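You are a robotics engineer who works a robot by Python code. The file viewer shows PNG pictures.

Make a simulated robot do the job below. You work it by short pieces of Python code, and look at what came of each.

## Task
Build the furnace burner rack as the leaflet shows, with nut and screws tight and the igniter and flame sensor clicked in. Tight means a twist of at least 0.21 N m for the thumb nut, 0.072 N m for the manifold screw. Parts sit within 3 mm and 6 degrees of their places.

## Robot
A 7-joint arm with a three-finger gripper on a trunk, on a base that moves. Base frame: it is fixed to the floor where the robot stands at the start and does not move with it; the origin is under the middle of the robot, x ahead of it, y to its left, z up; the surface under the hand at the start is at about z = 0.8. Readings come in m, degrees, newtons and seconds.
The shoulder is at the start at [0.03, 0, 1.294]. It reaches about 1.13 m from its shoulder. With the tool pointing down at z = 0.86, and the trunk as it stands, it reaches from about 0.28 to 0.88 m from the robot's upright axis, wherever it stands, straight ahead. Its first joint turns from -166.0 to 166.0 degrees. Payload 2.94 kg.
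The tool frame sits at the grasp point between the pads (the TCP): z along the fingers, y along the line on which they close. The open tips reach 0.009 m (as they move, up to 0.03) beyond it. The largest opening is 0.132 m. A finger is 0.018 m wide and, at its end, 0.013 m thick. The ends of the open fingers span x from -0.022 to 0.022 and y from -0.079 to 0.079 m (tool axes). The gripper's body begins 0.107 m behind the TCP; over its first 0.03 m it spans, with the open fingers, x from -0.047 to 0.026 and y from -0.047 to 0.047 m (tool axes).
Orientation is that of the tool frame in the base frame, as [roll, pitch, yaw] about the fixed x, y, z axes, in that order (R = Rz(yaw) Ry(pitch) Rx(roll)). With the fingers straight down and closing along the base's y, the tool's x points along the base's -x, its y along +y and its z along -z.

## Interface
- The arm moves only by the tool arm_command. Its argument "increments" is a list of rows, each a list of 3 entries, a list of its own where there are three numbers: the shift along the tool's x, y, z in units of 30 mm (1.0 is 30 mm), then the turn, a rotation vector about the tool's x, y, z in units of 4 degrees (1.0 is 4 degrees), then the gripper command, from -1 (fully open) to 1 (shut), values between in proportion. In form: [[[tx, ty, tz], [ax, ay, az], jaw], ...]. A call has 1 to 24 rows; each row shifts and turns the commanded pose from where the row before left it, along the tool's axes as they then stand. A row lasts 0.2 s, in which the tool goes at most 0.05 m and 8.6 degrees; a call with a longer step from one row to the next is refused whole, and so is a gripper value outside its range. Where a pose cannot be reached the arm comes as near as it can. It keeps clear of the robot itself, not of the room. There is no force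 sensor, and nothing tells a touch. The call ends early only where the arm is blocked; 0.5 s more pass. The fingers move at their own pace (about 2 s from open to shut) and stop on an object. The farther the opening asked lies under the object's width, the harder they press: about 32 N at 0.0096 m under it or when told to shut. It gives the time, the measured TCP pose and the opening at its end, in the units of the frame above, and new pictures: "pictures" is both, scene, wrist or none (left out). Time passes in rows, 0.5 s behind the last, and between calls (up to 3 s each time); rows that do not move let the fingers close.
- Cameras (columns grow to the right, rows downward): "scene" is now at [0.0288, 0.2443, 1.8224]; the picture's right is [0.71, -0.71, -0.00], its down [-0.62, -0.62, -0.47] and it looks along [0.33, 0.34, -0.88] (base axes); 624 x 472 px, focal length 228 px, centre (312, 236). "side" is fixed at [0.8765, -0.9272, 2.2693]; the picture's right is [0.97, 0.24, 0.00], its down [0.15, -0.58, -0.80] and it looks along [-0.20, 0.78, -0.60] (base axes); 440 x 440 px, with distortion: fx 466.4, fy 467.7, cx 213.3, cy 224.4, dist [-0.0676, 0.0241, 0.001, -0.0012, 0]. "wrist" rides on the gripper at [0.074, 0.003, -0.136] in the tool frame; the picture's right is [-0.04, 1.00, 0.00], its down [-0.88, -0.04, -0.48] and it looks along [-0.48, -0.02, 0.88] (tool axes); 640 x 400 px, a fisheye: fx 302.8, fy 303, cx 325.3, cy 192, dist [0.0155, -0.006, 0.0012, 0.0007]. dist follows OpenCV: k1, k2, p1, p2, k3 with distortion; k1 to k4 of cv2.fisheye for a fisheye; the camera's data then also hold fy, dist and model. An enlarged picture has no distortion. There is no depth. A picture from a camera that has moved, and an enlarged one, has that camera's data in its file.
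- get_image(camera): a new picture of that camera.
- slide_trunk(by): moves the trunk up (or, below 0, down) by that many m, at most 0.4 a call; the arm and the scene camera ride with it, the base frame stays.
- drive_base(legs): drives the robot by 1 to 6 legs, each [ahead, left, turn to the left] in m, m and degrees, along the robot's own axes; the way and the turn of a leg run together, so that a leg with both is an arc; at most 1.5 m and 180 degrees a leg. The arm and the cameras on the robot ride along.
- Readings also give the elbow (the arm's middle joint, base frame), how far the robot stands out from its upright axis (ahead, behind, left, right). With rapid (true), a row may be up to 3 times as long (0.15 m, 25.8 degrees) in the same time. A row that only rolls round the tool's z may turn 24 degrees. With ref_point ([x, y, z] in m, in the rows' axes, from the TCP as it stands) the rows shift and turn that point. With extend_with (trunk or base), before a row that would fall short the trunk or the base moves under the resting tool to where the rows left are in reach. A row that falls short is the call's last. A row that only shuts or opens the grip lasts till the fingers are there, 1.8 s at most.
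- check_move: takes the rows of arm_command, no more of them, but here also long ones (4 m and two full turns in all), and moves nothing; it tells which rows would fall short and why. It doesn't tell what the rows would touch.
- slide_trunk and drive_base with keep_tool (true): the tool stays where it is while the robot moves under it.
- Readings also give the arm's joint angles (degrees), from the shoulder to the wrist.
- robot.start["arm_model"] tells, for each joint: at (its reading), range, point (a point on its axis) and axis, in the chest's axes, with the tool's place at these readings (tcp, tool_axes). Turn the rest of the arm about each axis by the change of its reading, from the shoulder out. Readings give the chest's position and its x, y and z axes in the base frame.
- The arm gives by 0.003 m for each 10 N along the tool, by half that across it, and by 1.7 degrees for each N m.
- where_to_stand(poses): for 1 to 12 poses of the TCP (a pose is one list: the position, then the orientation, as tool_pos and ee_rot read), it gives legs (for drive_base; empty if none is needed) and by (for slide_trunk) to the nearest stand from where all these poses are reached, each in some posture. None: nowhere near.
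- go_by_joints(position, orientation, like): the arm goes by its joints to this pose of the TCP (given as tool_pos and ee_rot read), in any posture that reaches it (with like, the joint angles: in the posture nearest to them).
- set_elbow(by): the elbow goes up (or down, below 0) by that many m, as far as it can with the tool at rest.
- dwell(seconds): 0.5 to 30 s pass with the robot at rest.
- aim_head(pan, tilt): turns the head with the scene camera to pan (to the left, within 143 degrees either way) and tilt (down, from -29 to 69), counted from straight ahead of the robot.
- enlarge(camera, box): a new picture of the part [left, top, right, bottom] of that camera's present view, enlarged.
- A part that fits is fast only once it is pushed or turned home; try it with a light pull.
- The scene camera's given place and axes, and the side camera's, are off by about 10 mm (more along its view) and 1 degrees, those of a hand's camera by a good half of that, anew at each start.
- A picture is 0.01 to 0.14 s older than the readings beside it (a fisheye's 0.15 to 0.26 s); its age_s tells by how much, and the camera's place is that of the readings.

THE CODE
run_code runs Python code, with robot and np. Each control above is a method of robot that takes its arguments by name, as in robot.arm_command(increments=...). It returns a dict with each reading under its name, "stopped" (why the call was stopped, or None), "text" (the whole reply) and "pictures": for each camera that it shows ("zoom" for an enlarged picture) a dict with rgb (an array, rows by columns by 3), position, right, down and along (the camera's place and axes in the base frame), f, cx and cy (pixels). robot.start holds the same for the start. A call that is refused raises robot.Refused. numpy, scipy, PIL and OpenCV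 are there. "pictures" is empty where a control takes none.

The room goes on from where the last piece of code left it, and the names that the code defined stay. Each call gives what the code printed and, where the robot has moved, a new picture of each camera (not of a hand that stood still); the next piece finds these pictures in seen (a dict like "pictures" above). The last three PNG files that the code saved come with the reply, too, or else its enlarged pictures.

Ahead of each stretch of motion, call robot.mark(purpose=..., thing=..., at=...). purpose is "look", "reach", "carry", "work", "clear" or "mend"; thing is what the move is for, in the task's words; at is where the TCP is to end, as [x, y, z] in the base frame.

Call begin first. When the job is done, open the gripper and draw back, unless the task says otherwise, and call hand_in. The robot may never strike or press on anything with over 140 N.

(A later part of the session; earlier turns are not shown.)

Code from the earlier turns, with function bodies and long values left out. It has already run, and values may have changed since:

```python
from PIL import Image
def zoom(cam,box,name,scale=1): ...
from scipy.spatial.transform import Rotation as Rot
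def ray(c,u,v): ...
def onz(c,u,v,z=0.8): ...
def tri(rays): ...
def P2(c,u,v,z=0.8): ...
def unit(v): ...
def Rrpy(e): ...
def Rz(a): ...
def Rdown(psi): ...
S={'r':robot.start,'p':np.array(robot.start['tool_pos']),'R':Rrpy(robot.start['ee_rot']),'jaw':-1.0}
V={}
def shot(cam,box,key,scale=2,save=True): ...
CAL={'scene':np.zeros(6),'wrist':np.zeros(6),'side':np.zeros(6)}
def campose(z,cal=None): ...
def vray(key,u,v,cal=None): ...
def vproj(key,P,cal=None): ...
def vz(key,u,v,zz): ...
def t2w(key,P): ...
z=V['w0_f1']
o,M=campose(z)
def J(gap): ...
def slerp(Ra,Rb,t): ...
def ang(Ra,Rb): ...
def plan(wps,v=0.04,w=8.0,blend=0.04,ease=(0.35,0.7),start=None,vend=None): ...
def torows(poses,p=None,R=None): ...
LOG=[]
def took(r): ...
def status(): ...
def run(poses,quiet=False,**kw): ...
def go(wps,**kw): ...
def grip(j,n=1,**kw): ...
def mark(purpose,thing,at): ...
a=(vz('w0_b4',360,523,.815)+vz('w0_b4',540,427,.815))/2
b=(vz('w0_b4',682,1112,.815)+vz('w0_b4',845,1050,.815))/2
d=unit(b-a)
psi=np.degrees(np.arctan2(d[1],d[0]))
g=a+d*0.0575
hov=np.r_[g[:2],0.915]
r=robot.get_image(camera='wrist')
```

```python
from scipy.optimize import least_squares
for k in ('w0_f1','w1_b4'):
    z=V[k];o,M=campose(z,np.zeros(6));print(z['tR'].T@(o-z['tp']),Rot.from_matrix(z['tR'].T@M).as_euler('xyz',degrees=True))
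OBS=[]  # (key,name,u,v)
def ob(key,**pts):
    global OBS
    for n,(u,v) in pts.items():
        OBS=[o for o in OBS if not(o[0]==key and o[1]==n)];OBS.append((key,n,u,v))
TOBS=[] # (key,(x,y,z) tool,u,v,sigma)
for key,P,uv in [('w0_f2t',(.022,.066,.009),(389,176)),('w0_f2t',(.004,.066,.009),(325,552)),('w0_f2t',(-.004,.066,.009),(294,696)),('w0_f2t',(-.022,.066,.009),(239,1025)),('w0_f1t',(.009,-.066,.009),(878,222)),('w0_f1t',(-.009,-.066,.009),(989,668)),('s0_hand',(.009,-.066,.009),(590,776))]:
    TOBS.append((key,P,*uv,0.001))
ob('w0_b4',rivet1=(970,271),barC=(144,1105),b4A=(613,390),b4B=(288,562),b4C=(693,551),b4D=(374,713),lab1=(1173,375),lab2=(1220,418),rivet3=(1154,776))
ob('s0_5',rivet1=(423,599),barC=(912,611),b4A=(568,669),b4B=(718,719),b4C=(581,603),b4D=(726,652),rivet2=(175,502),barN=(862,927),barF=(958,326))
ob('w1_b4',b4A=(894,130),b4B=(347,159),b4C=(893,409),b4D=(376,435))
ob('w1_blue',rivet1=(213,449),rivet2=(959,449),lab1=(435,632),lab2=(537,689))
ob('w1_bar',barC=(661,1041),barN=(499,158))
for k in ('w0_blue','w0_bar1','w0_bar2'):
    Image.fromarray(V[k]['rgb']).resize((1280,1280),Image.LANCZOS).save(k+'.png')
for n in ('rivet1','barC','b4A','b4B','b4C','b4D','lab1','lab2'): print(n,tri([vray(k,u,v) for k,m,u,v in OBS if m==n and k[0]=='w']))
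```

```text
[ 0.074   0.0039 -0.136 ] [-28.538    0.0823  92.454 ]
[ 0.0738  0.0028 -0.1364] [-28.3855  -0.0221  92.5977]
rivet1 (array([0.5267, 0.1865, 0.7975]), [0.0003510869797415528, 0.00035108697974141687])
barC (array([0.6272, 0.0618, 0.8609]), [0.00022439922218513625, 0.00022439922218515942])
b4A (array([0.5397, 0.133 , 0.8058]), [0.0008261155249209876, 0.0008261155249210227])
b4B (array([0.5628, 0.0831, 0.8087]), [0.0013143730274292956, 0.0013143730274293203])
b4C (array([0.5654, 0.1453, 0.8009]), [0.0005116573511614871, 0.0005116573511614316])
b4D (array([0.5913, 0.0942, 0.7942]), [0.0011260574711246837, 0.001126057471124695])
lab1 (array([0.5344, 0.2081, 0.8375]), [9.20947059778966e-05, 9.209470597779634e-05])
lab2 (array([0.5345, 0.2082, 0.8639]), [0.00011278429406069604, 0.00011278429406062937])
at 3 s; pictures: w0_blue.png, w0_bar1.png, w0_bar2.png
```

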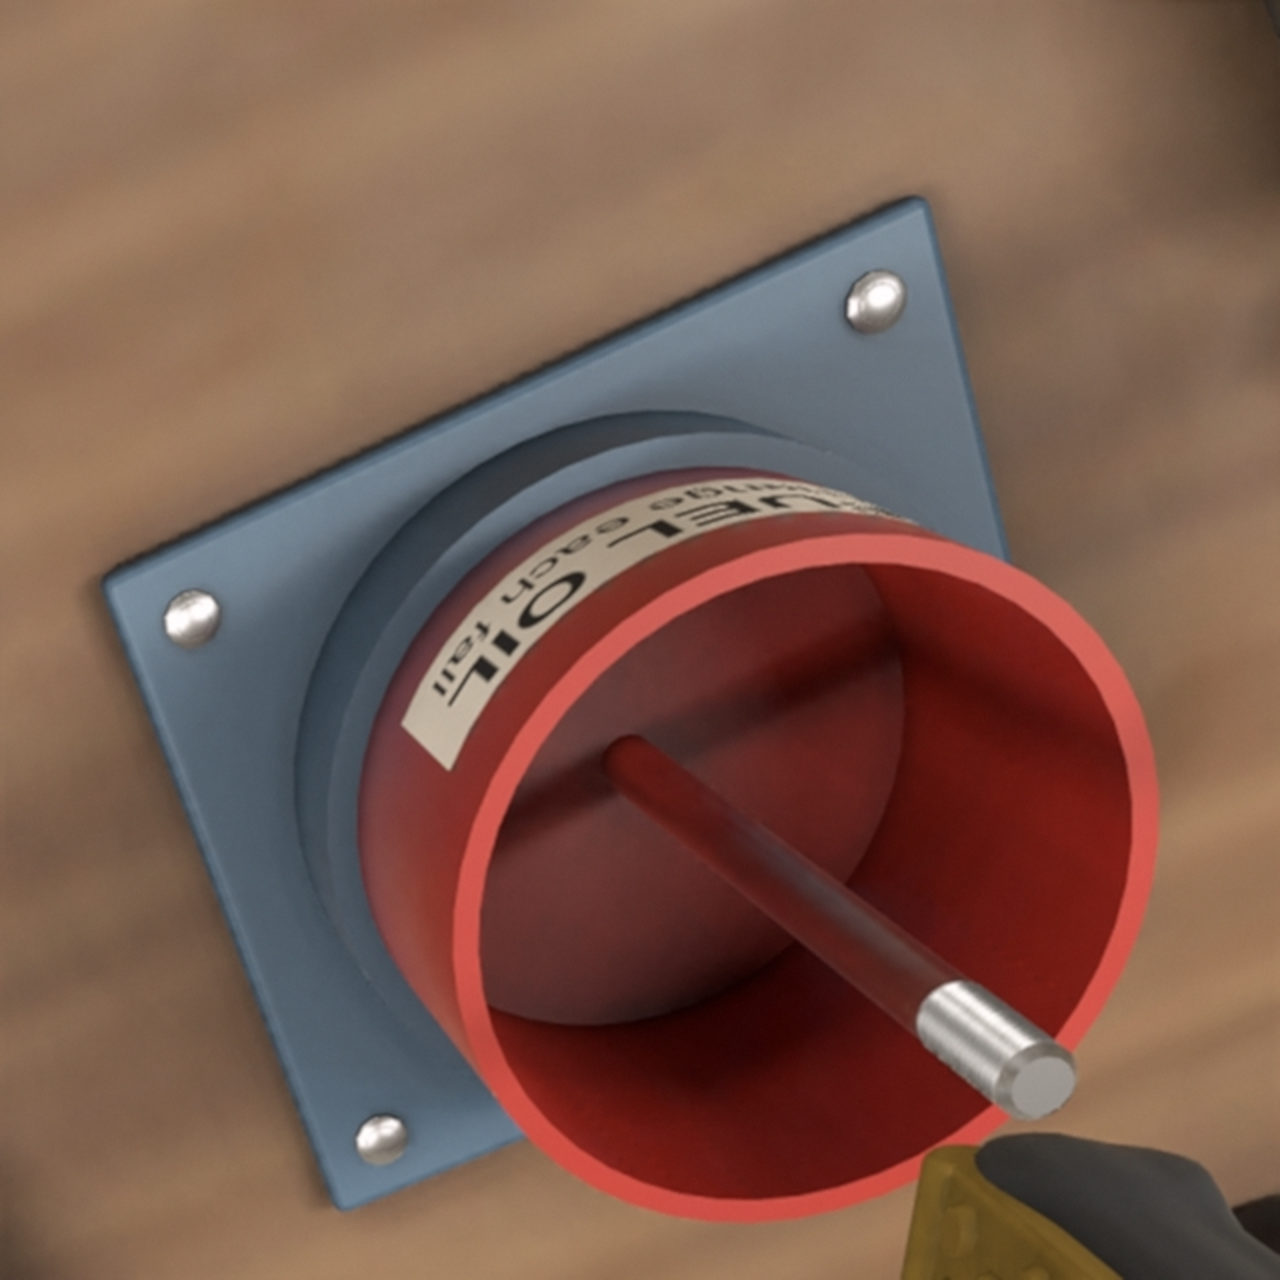

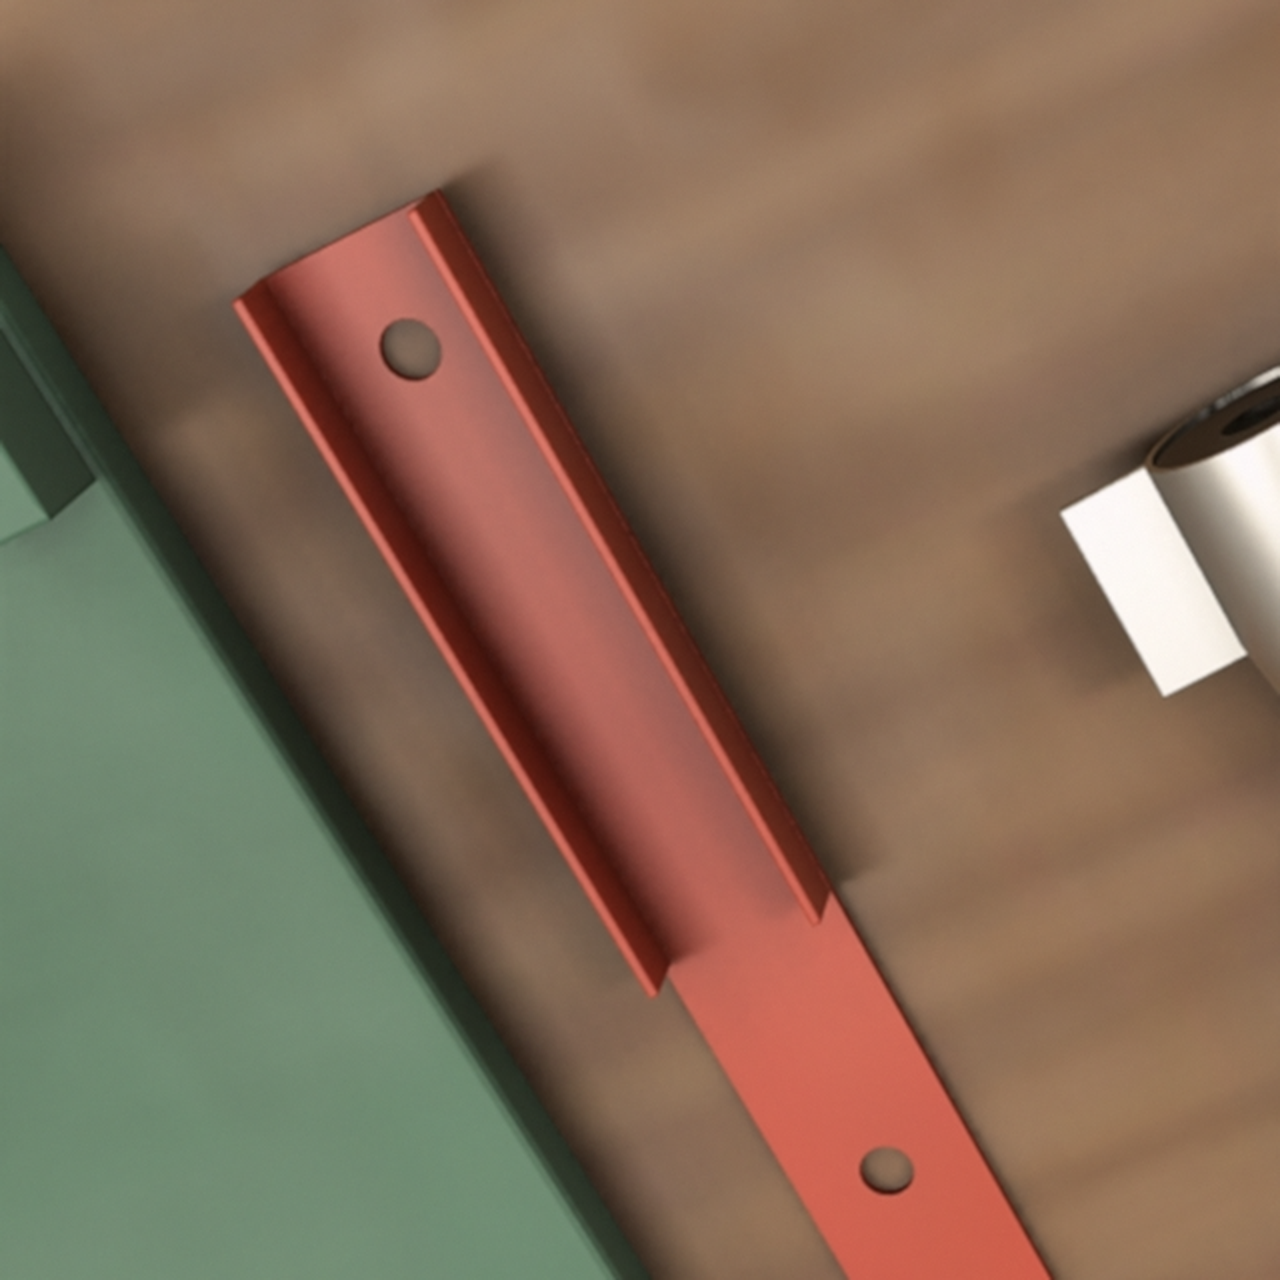

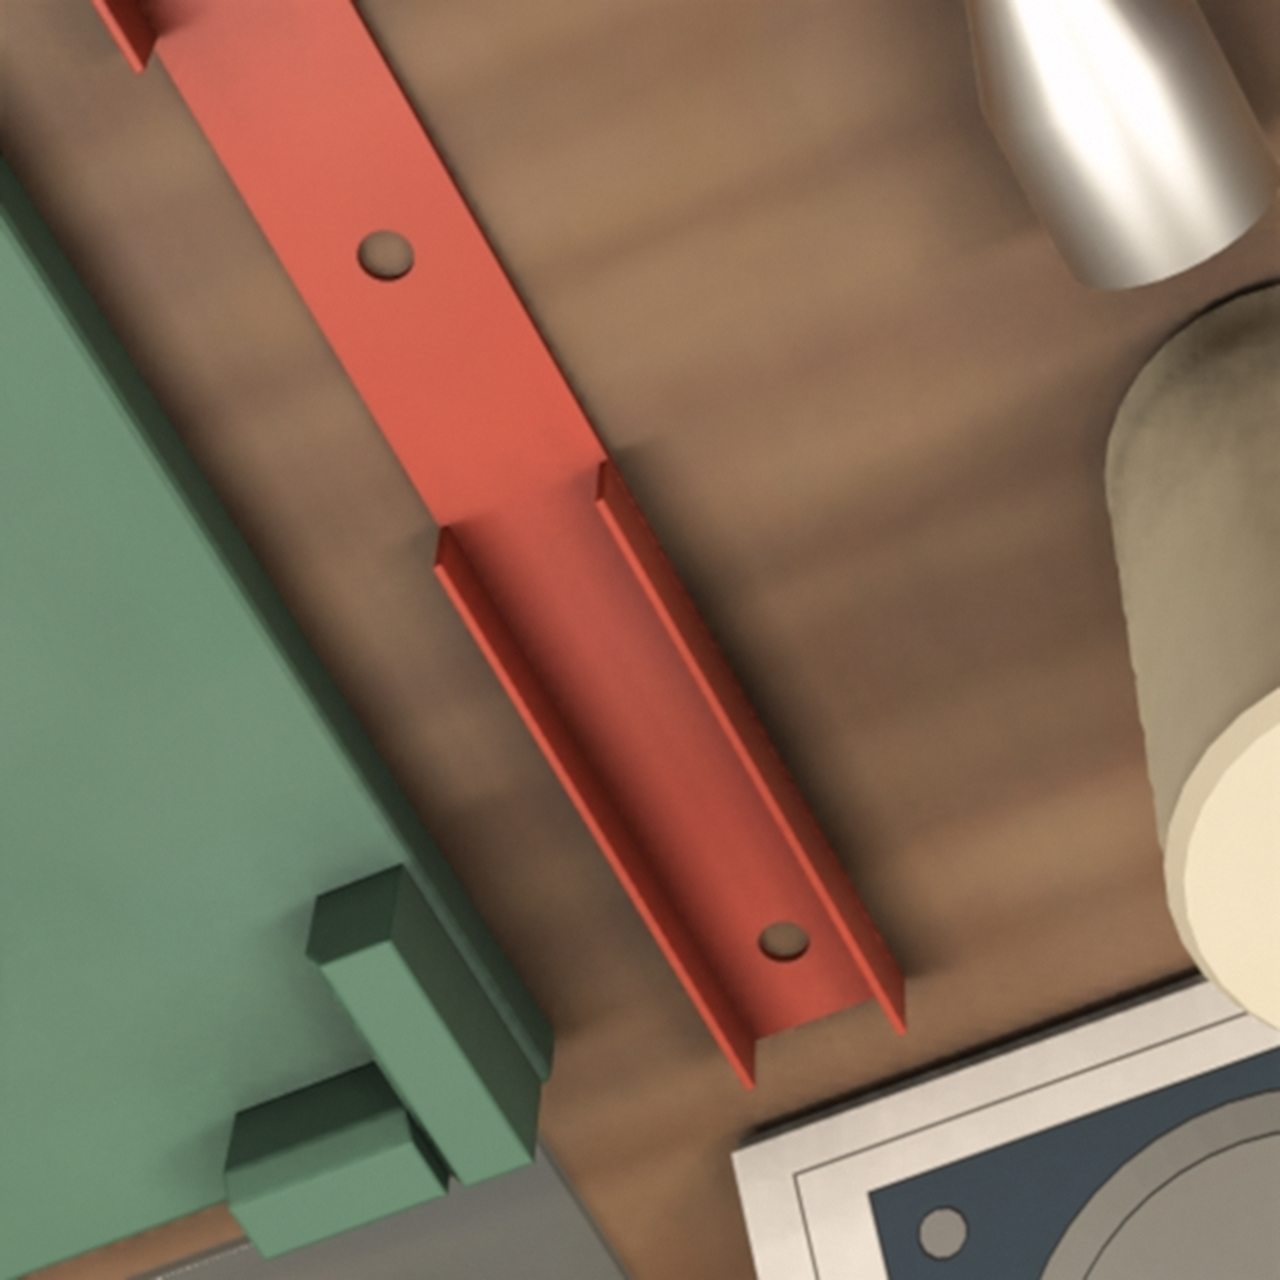

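```python
ob('w0_blue',rivet1=(191,617),rivet2=(876,301),rivet3=(381,1139),lab1=(401,724),lab2=(449,771),cupstud=(1044,1086))
ob('w0_bar1',barN=(411,349),barC=(887,1170))
ob('w0_bar2',barC=(386,255),barF=(784,941))
ob('s0_5',cupstud=(460,313))
ob('s0_7',rivet2=(1075,743),rivet4=(1131,554))
SAMEZ=[['rivet1','rivet2','rivet3','rivet4'],['barN','barC','barF'],['b4A','b4C'],['b4B','b4D']]
EXTRA=[]  # functions(P)->list of residuals
PT={};DP={}
def camposeD(z,cal,dp):
    o,M=campose(z,cal)
    if dp is None: return o,M
    return o+dp[:3],Rot.from_rotvec(dp[3:]).as_matrix()@M
def BA(verbose=True,sp=0.0004,sr=0.08,pix=0.7):
    cnt={}
    for k,n,u,v in OBS: cnt.setdefault(n,set()).add((V[k]['cam'],V[k]['pose_id'] if V[k]['cam']=='wrist' else V[k]['pose_id']))
    insz={n for g in SAMEZ for n in g}
    names=[n for n in cnt if len(cnt[n])>1 or n in insz]
    obs=[o for o in OBS if o[1] in names]
    cams=['wrist','scene','side']
    poses=sorted({(V[o[0]]['cam'],V[o[0]]['pose_id']) for o in obs}|{(V[o[0]]['cam'],V[o[0]]['pose_id']) for o in TOBS})
    x0=[CAL[c] for c in cams]+[DP.get(p,np.zeros(6)) for p in poses]
    for n in names:
        if n not in PT:
            rs=[vray(k,u,v) for k,m,u,v in obs if m==n]
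            o,d=rs[0];p=o+d*(0.81-o[2])/d[2]
            if len(cnt[n])>1:
                q=tri(rs)[0]
                if 0.77<q[2]<1.2:p=q
            PT[n]=p
        x0.append(PT[n])
    x0=np.concatenate(x0);n0=18+6*len(poses);ni={n:i for i,n in enumerate(names)};pi={p:i for i,p in enumerate(poses)}
    keys=sorted({o[0] for o in obs})
    byk={k:([ni[o[1]] for o in obs if o[0]==k],np.array([o[2:4] for o in obs if o[0]==k],float)) for k in keys}
    def res(x,rep=False):
        cal={c:x[6*i:6*i+6] for i,c in enumerate(cams)};dp=x[18:n0].reshape(-1,6);P=x[n0:].reshape(-1,3);R=[]
        for k in keys:
            z=V[k];o,M=camposeD(z,cal[z['cam']],dp[pi[(z['cam'],z['pose_id'])]]);q=(P[byk[k][0]]-o)@M
            uv=(np.c_[q[:,0]/q[:,2]*z['f']+z['cx'],q[:,1]/q[:,2]*z['f']+z['cy']]+.5)*z['scale']-.5
            e=(uv-byk[k][1])/z['scale'];R.append(e.ravel()/pix)
            if rep:
                bad=[(names[i],np.round(ee*z['scale'],1).tolist()) for i,ee in zip(byk[k][0],e) if np.abs(ee).max()>2*pix]
                print(k,'rms %.2f'%np.sqrt((e**2).mean()),bad)
        for k,Pt,u,v,sg in TOBS:
            z=V[k]
            if z['cam']=='wrist':
                o0,M0=campose(z,np.zeros(6));tR=M0@MOUNT[1].T;tp=o0-tR@MOUNT[0];o,M=campose(z,cal['wrist'])
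            else:
                tp,tR=z.get('tp'),z.get('tR');o,M=camposeD(z,cal[z['cam']],dp[pi[(z['cam'],z['pose_id'])]])
            q=(tp+tR@np.array(Pt)-o)@M;uu=np.array([((u+.5)/z['scale']-.5-z['cx'])/z['f'],((v+.5)/z['scale']-.5-z['cy'])/z['f']])
            e=q[:2]-uu*q[2];R.append(e/sg)
            if rep and np.abs(e).max()>sg: print(' tool',k,Pt,e*1e3)
        for g in SAMEZ:
            zz=np.array([P[ni[n],2] for n in g if n in ni]);R.append((zz-zz.mean())/0.0002)
        for f in EXTRA: R.append(np.atleast_1d(f(lambda n:P[ni[n]])))
        R.append(cal['wrist']/np.r_[[.004]*3,[np.radians(.5)]*3])
        for c in cams[1:]: R.append(cal[c]/np.r_[.008,.008,.015,[np.radians(.9)]*3])
        R.append((dp/np.r_[[sp]*3,[np.radians(sr)]*3]).ravel())
        return np.concatenate(R)
    s=least_squares(res,x0,x_scale=1e-3,loss='soft_l1',f_scale=2.0);x=s.x
    for i,c in enumerate(cams): CAL[c]=x[6*i:6*i+6].copy()
    for p in poses: DP[p]=x[18+6*pi[p]:24+6*pi[p]].copy()
    C=np.sqrt(np.diag(np.linalg.pinv(s.jac.T@s.jac)))
    for n in names: PT[n]=x[n0+3*ni[n]:n0+3*ni[n]+3].copy()
    if verbose:
        res(x,True)
        for i,c in enumerate(cams): print(c,CAL[c][:3]*1e3,np.degrees(CAL[c][3:]),'+-',C[6*i:6*i+3]*1e3,np.degrees(C[6*i+3:6*i+6]))
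        for p in poses: print(p,DP[p][:3]*1e3,np.degrees(DP[p][3:]))
    return {n:(PT[n],C[n0+3*ni[n]:n0+3*ni[n]+3]*1e3) for n in names}
def mount_est():
    seenp={};
    for k,z in V.items():
        if z['cam']=='wrist':
            o,M=campose(z,np.zeros(6));seenp[z['pose_id']]=(z['tR'].T@(o-z['tp']),z['tR'].T@M)
    return np.mean([a for a,b in seenp.values()],0),Rot.from_matrix([b for a,b in seenp.values()]).mean().as_matrix()
MOUNT=mount_est()
out=BA()
for n,v in out.items(): print(n,*v)
```

```text
s0_5 rms 0.35 []
s0_7 rms 0.06 []
w0_b4 rms 0.27 []
w0_bar1 rms 0.13 []
w0_bar2 rms 0.07 []
w0_blue rms 0.33 []
w1_b4 rms 0.14 []
w1_bar rms 0.05 []
w1_blue rms 0.13 []
wrist [ 0.4477 -4.3012  1.5623] [-0.386  -0.2488 -0.2059] +- [0.7627 0.6726 0.9756] [0.1978 0.2032 0.2663]
scene [ -6.9091 -11.8556  22.4318] [-0.3474  0.3109 -0.7678] +- [3.801  4.1356 3.3352] [0.2287 0.2237 0.2972]
side [ 0. -0. -0.] [-0. -0.  0.] +- [ 8.  8. 15.] [0.9 0.9 0.9]
('scene', 0) [0.0079 0.0303 0.    ] [-0.0053 -0.0015  0.0038]
('wrist', 0) [-0.0147 -0.2017 -0.0319] [-0.0268 -0.0139 -0.0404]
('wrist', 1) [-0.0471  0.265  -0.0293] [0.0276 0.0112 0.034 ]
rivet1 [0.5281 0.1837 0.8053] [0.874  0.8207 1.5567]
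barC [0.6582 0.052  0.8018] [1.3922 0.8852 1.7831]
b4A [0.5403 0.132  0.8155] [0.8611 0.7793 1.6117]
b4B [0.5629 0.0841 0.8168] [0.9702 0.7747 1.8625]
b4C [0.5641 0.1432 0.8155] [0.8958 0.7705 1.616 ]
b4D [0.5865 0.0953 0.8167] [1.0253 0.7573 1.869 ]
lab1 [0.5353 0.2049 0.843 ] [0.8257 0.8119 1.4492]
lab2 [0.5353 0.2052 0.8684] [0.7838 0.7674 1.3337]
rivet3 [0.6053 0.2157 0.8053] [1.0526 0.8546 1.5709]
rivet2 [0.4916 0.2717 0.8053] [1.0203 1.0511 1.5585]
barN [0.5435 0.0045 0.8018] [1.1785 0.9396 1.7632]
barF [0.7729 0.0995 0.8018] [1.8535 1.2121 1.783 ]
cupstud [0.5479 0.2444 0.9512] [0.9232 0.8601 1.6952]
rivet4 [0.5689 0.3037 0.8053] [1.4102 1.1977 1.5709]
at 3 s; pictures: none, as the robot has not moved
```

```python
def toolpose(key):
    z=V[key];o0,M0=campose(z,np.zeros(6));tR=M0@MOUNT[1].T;return o0-tR@MOUNT[0],tR
def tray_(key,u,v):
    tp,tR=toolpose(key);o,d=vray(key,u,v);return tR.T@(o-tp),tR.T@d
def tplane(key,u,v,ax,val):
    o,d=tray_(key,u,v);return o+d*(val-o[ax])/d[ax]
def tproj(key,P):
    tp,tR=toolpose(key);return vproj(key,tp+np.atleast_2d(P)@tR.T)
for uv,x in [((971,693),.022),((964,910),.004),((960,1002),-.004),((953,1188),-.022),((324,875),.009),((345,1075),-.009)]: print(tplane('w1_b4',*uv,0,x))
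a=(vz('w1_b4',470,152,.815)+vz('w1_b4',772,138,.815))/2;b=(vz('w1_b4',529,940,.815)+vz('w1_b4',787,928,.815))/2
d=unit(b-a);psi=np.degrees(np.arctan2(d[1],d[0]));print(a,b,psi)
for l,r_ in [((470,152),(772,138)),((490,420),(776,407)),((565,715),(728,708)),((570,790),(733,783)),((529,940),(787,928))]:
    A=vz('w1_b4',*l,.815);B=vz('w1_b4',*r_,.815);print(((A+B)/2-a)@d,np.linalg.norm(A-B))
print(np.linalg.norm(PT['b4A']-PT['b4B']),toolpose('w1_b4')[0],S['p'],toolpose('w0_b4')[0])
```

```text
[0.022  0.0255 0.0297]
[0.004  0.0255 0.0302]
[-0.004   0.0254  0.0299]
[-0.022   0.0253  0.0307]
[ 0.009  -0.025   0.0303]
[-0.009  -0.0253  0.0306]
[0.5518 0.1077 0.815 ] [0.628  0.1434 0.815 ] 25.10147098178746
0.0 0.029376670491590692
0.025470604604058113 0.029397779012011755
0.057352298542634426 0.0178787360855045
0.06607055550725295 0.018185933198704835
0.08410581494572 0.029799442883726684
0.05299310181552441 [0.6004 0.131  0.9176] [0.6014 0.1335 0.915 ] [0.5275 0.1133 1.0862]
at 3 s; pictures: none, as the robot has not moved
```

```python
def sync(key=None):
    S['p']=np.array(S['r']['tool_pos']);S['R']=Rrpy(S['r']['ee_rot'])
    if key: 
        tp,tR=toolpose(key);S['p']=(S['p']+tp)/2;S['R']=slerp(S['R'],tR,.5)
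sync('w1_b4')
g=a+d*0.057;g[2]=0.835
mark('reach','burner',g)
P=plan([(g+[0,0,0.04],Rdown(psi),J(0.044)),(g,None,J(0.042))],v=0.025,blend=0.015)
run(P+[(g,Rdown(psi),J(0.016))])
shot('wrist',[230,20,420,260],'w2_b4')
```

```text
7 rows
t 5.7 pos [0.6036, 0.1332, 0.8351] rot [179.8, -0.1, -155.1] gap 0.0236 j [-13.0, 43.7, 32.4, 80.5, 0.3, 23.1, -12.2] stop None
  meas-cmd mm [0.1801 1.3074 0.1   ] deg [ 0.139   0.1752 -0.2016] base [0.0016, 0.0023, 0.2] chest z 1.2928
at 6 s; pictures: scene, wrist, side, w2_b4.png
```

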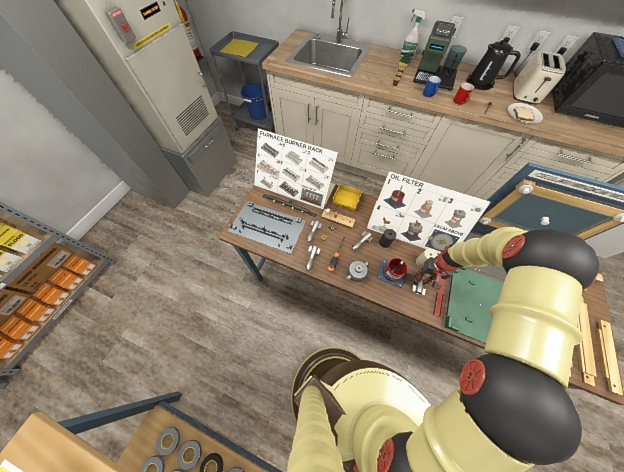

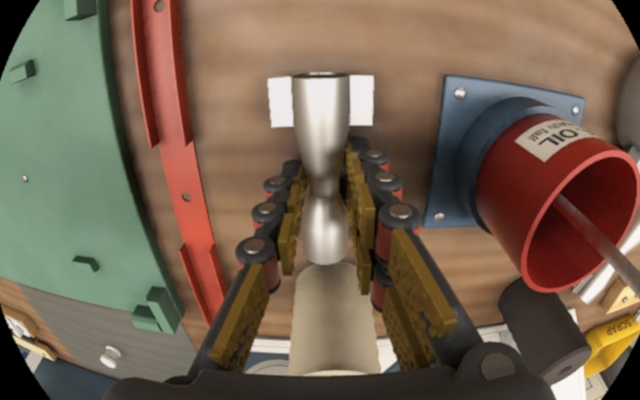

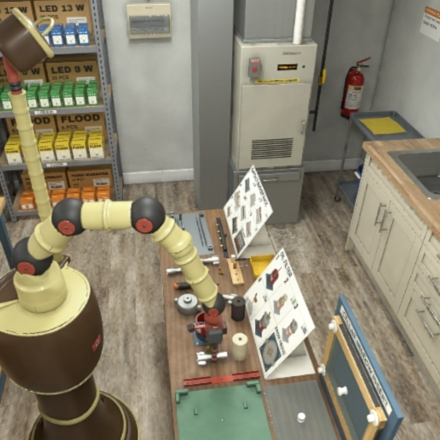

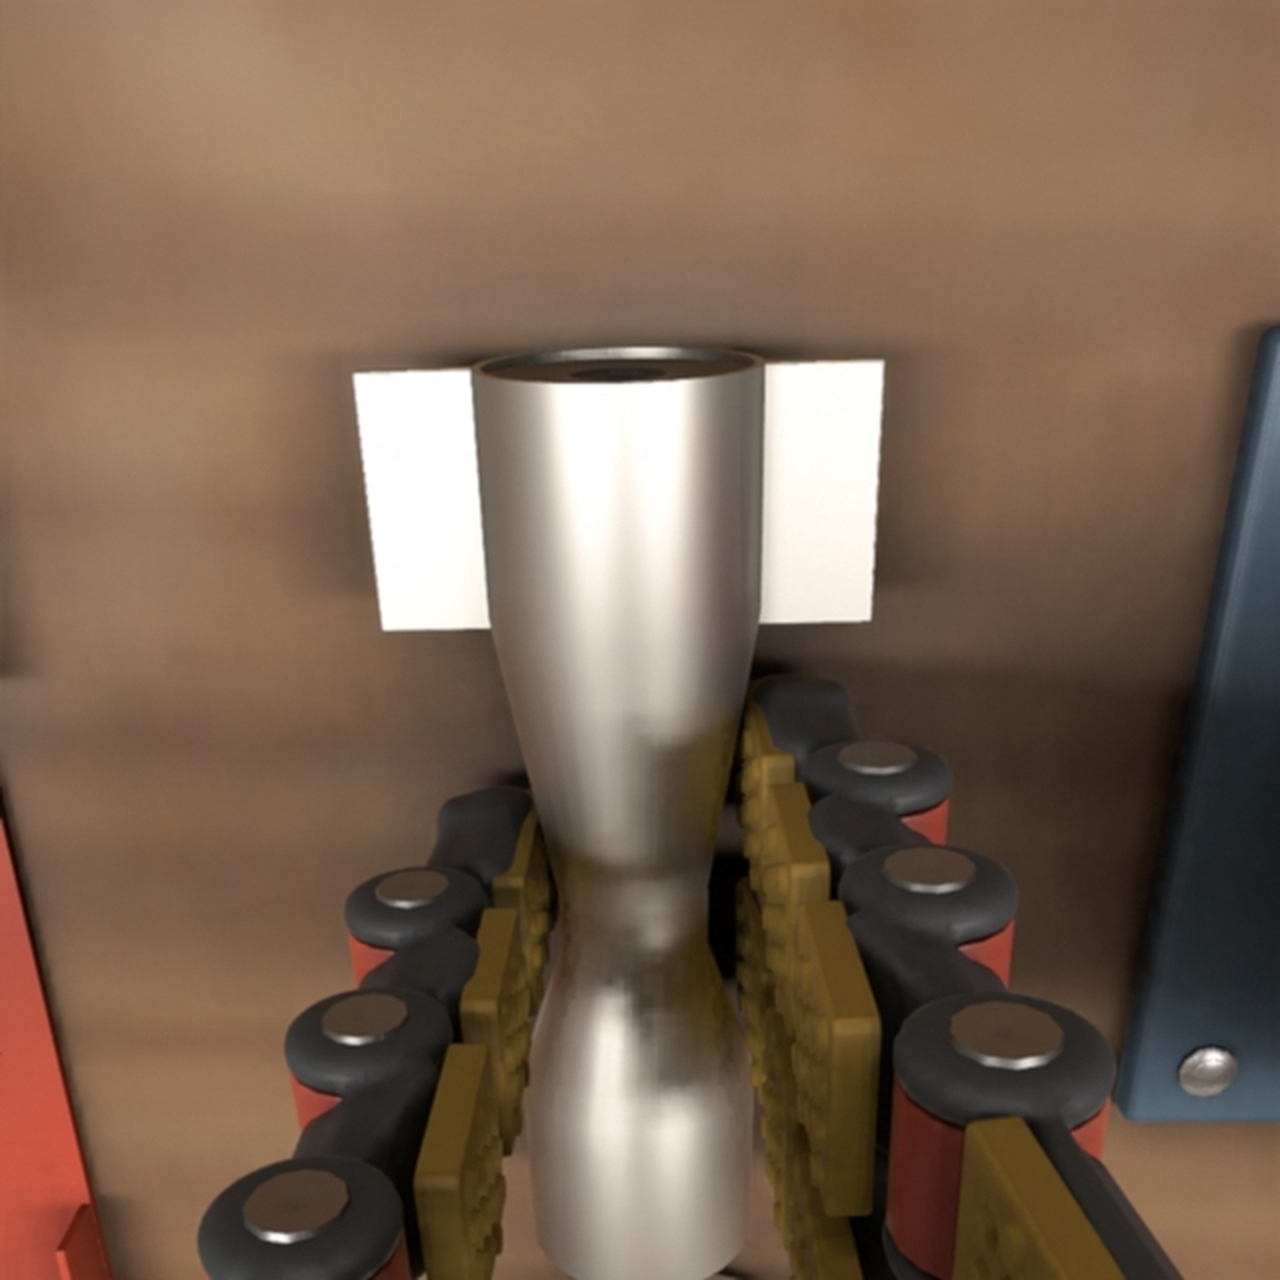

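```python
shot('wrist',[425,55,600,240],'w2_blue');shot('wrist',[110,0,260,220],'w2_bar')
mark('carry','burner',[0.58,0.125,1.03])
go([([0.6034,0.132,0.93],None,None),([0.58,0.125,1.03],None,None)],v=0.04)
th=np.radians(21.2);Vm=np.array([[np.sin(th),-(1-np.cos(th))],[1-np.cos(th),np.sin(th)]])/th
ab=np.linalg.solve(Vm,np.array([-0.070-0.0016,0.370-0.0023]));print(ab)
mark('carry','burner',[0.425,0.695,1.03])
r=robot.drive_base(legs=[[float(ab[0]),float(ab[1]),21.2]]);took(r);print(r['text']);sync()
```

```text
7 rows
t 7.6 pos [0.5816, 0.1258, 1.0283] rot [179.8, -0.1, -155.1] gap 0.0233 j [-12.7, 22.1, 28.6, 93.3, 0.2, 35.8, -12.3] stop None
  meas-cmd mm [ 1.6  0.8 -1.7] deg [ 0.139   0.1752 -0.2016] base [0.0016, 0.0023, 0.2] chest z 1.2935
[-0.0028  0.3767]
t: 10.8
tool_pos: [0.4241, 0.6982, 1.0289]
ee_rot: [180.0, -0.1, -133.9]
finger_gap: 0.0233
joint angles: [-12.8, 22.0, 28.6, 93.4, 0.1, 35.7, -12.1]
elbow: [0.1911, 0.5389, 1.6117]
trunk travel left (down, up): [-0.358, 0.182]
robot x, y, heading: [-0.0707, 0.3688, 21.0]
stands out: [0.641, 0.27, 0.318, 0.27]
chest position: [-0.0669, 0.3752, 1.2939]
chest axes: [[0.9326, 0.3609, -0.0049], [-0.3609, 0.9326, -0.0025], [0.0037, 0.0041, 1.0]]
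head pan, tilt: [45.0, 61.5]
at 11 s; pictures: scene, wrist, side, w2_blue.png, w2_bar.png
```

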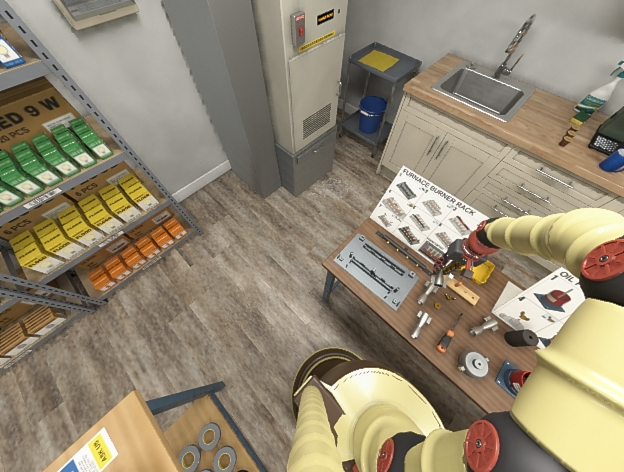

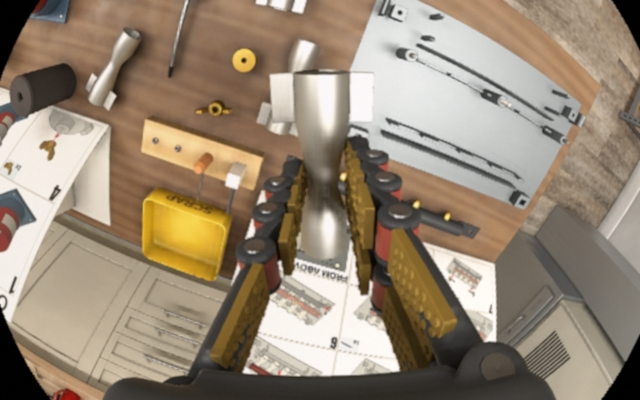

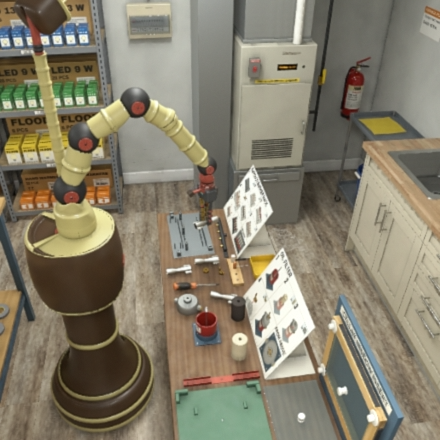

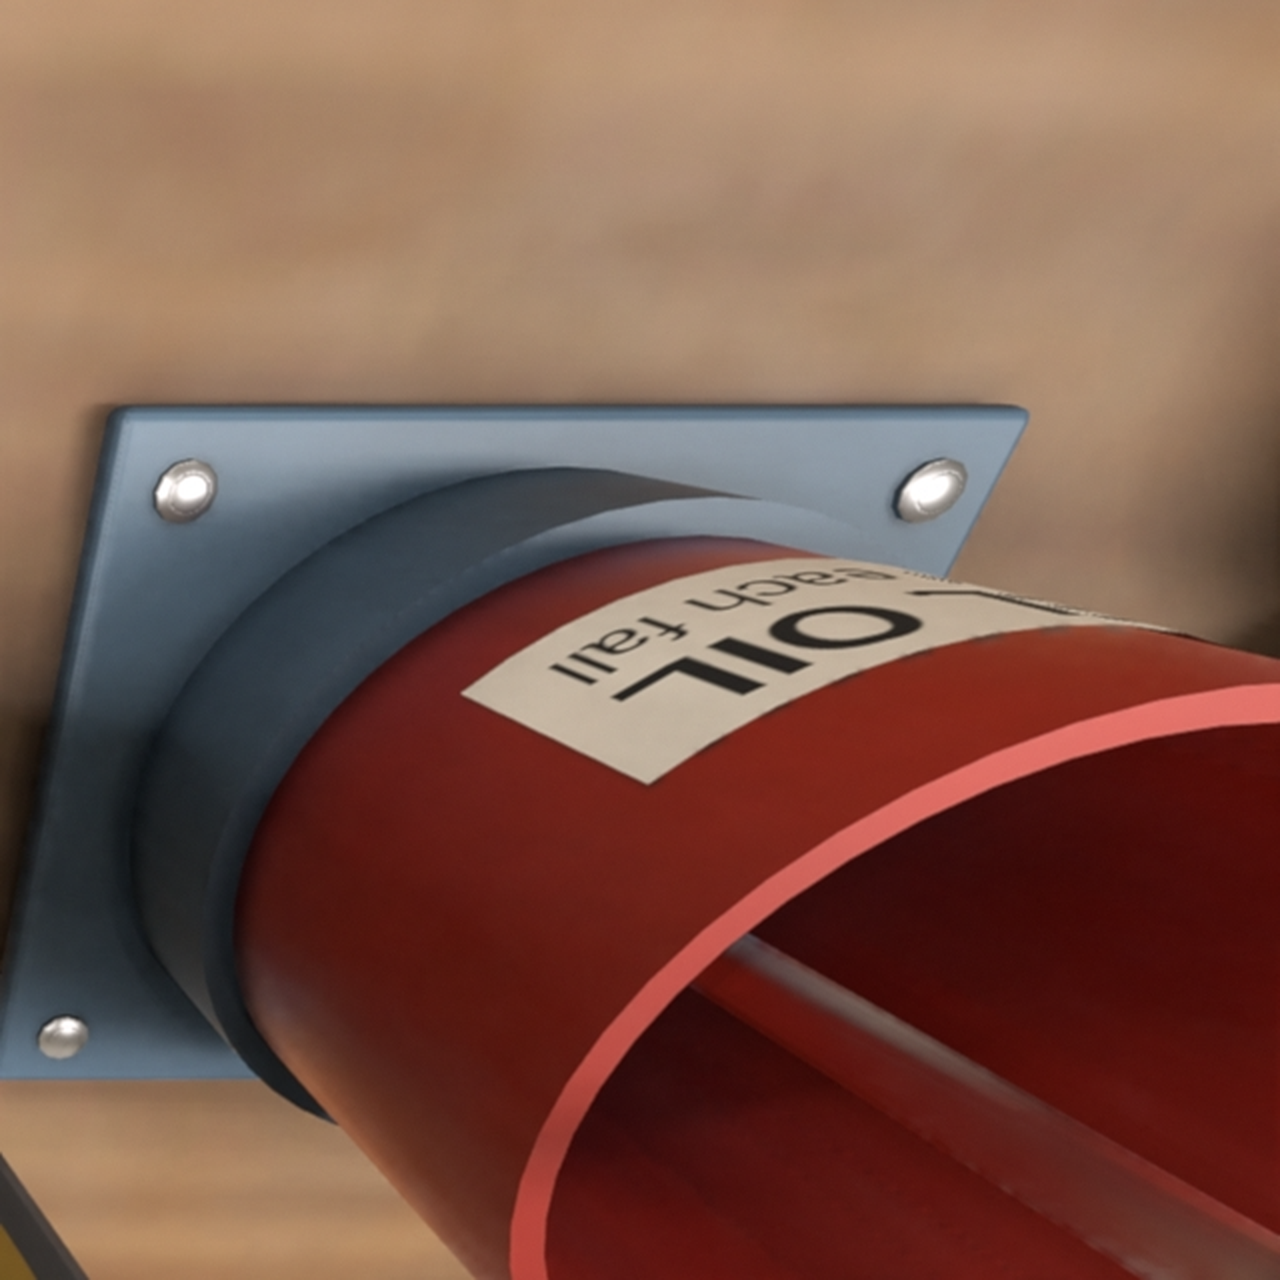

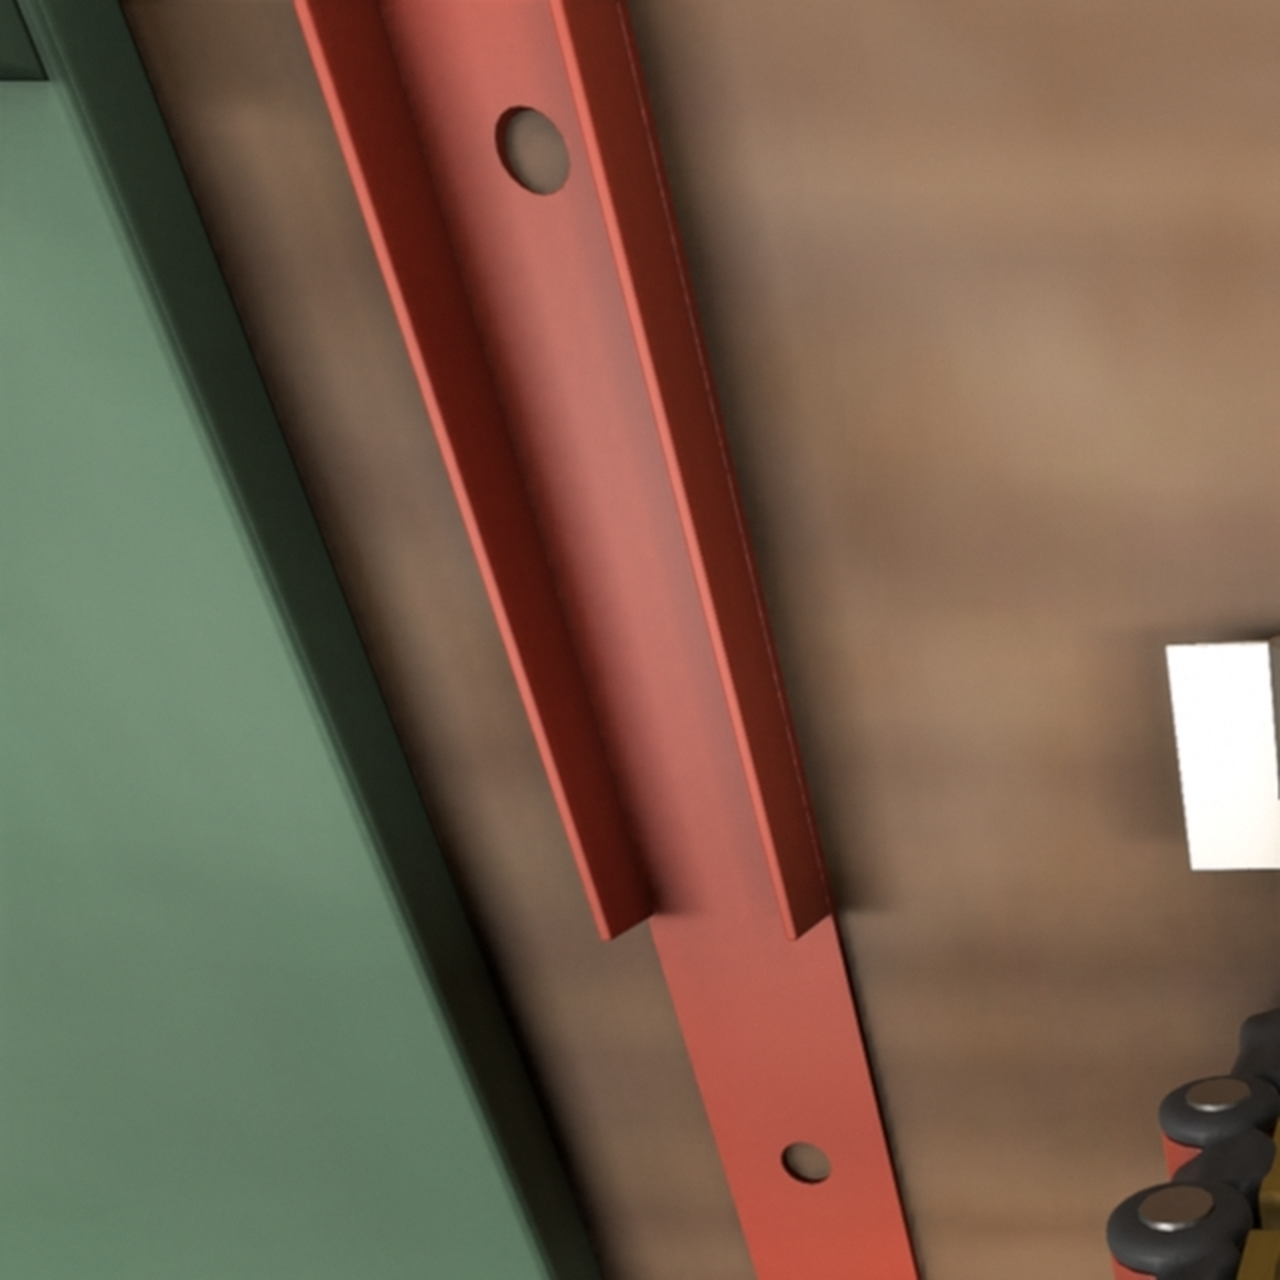

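```python
ob('w2_blue',rivet1=(186,490),rivet2=(930,490),rivet3=(63,1037),lab1=(461,693),lab2=(648,785))
ob('w2_bar',barN=(533,150),barC=(806,1162))
shot('scene',[324,228,432,314],'s1_tray')
shot('wrist',[365,0,495,130],'w3_t1');shot('wrist',[460,70,600,220],'w3_t2')
```

```text
at 11 s; pictures: s1_tray.png, w3_t1.png, w3_t2.png
```

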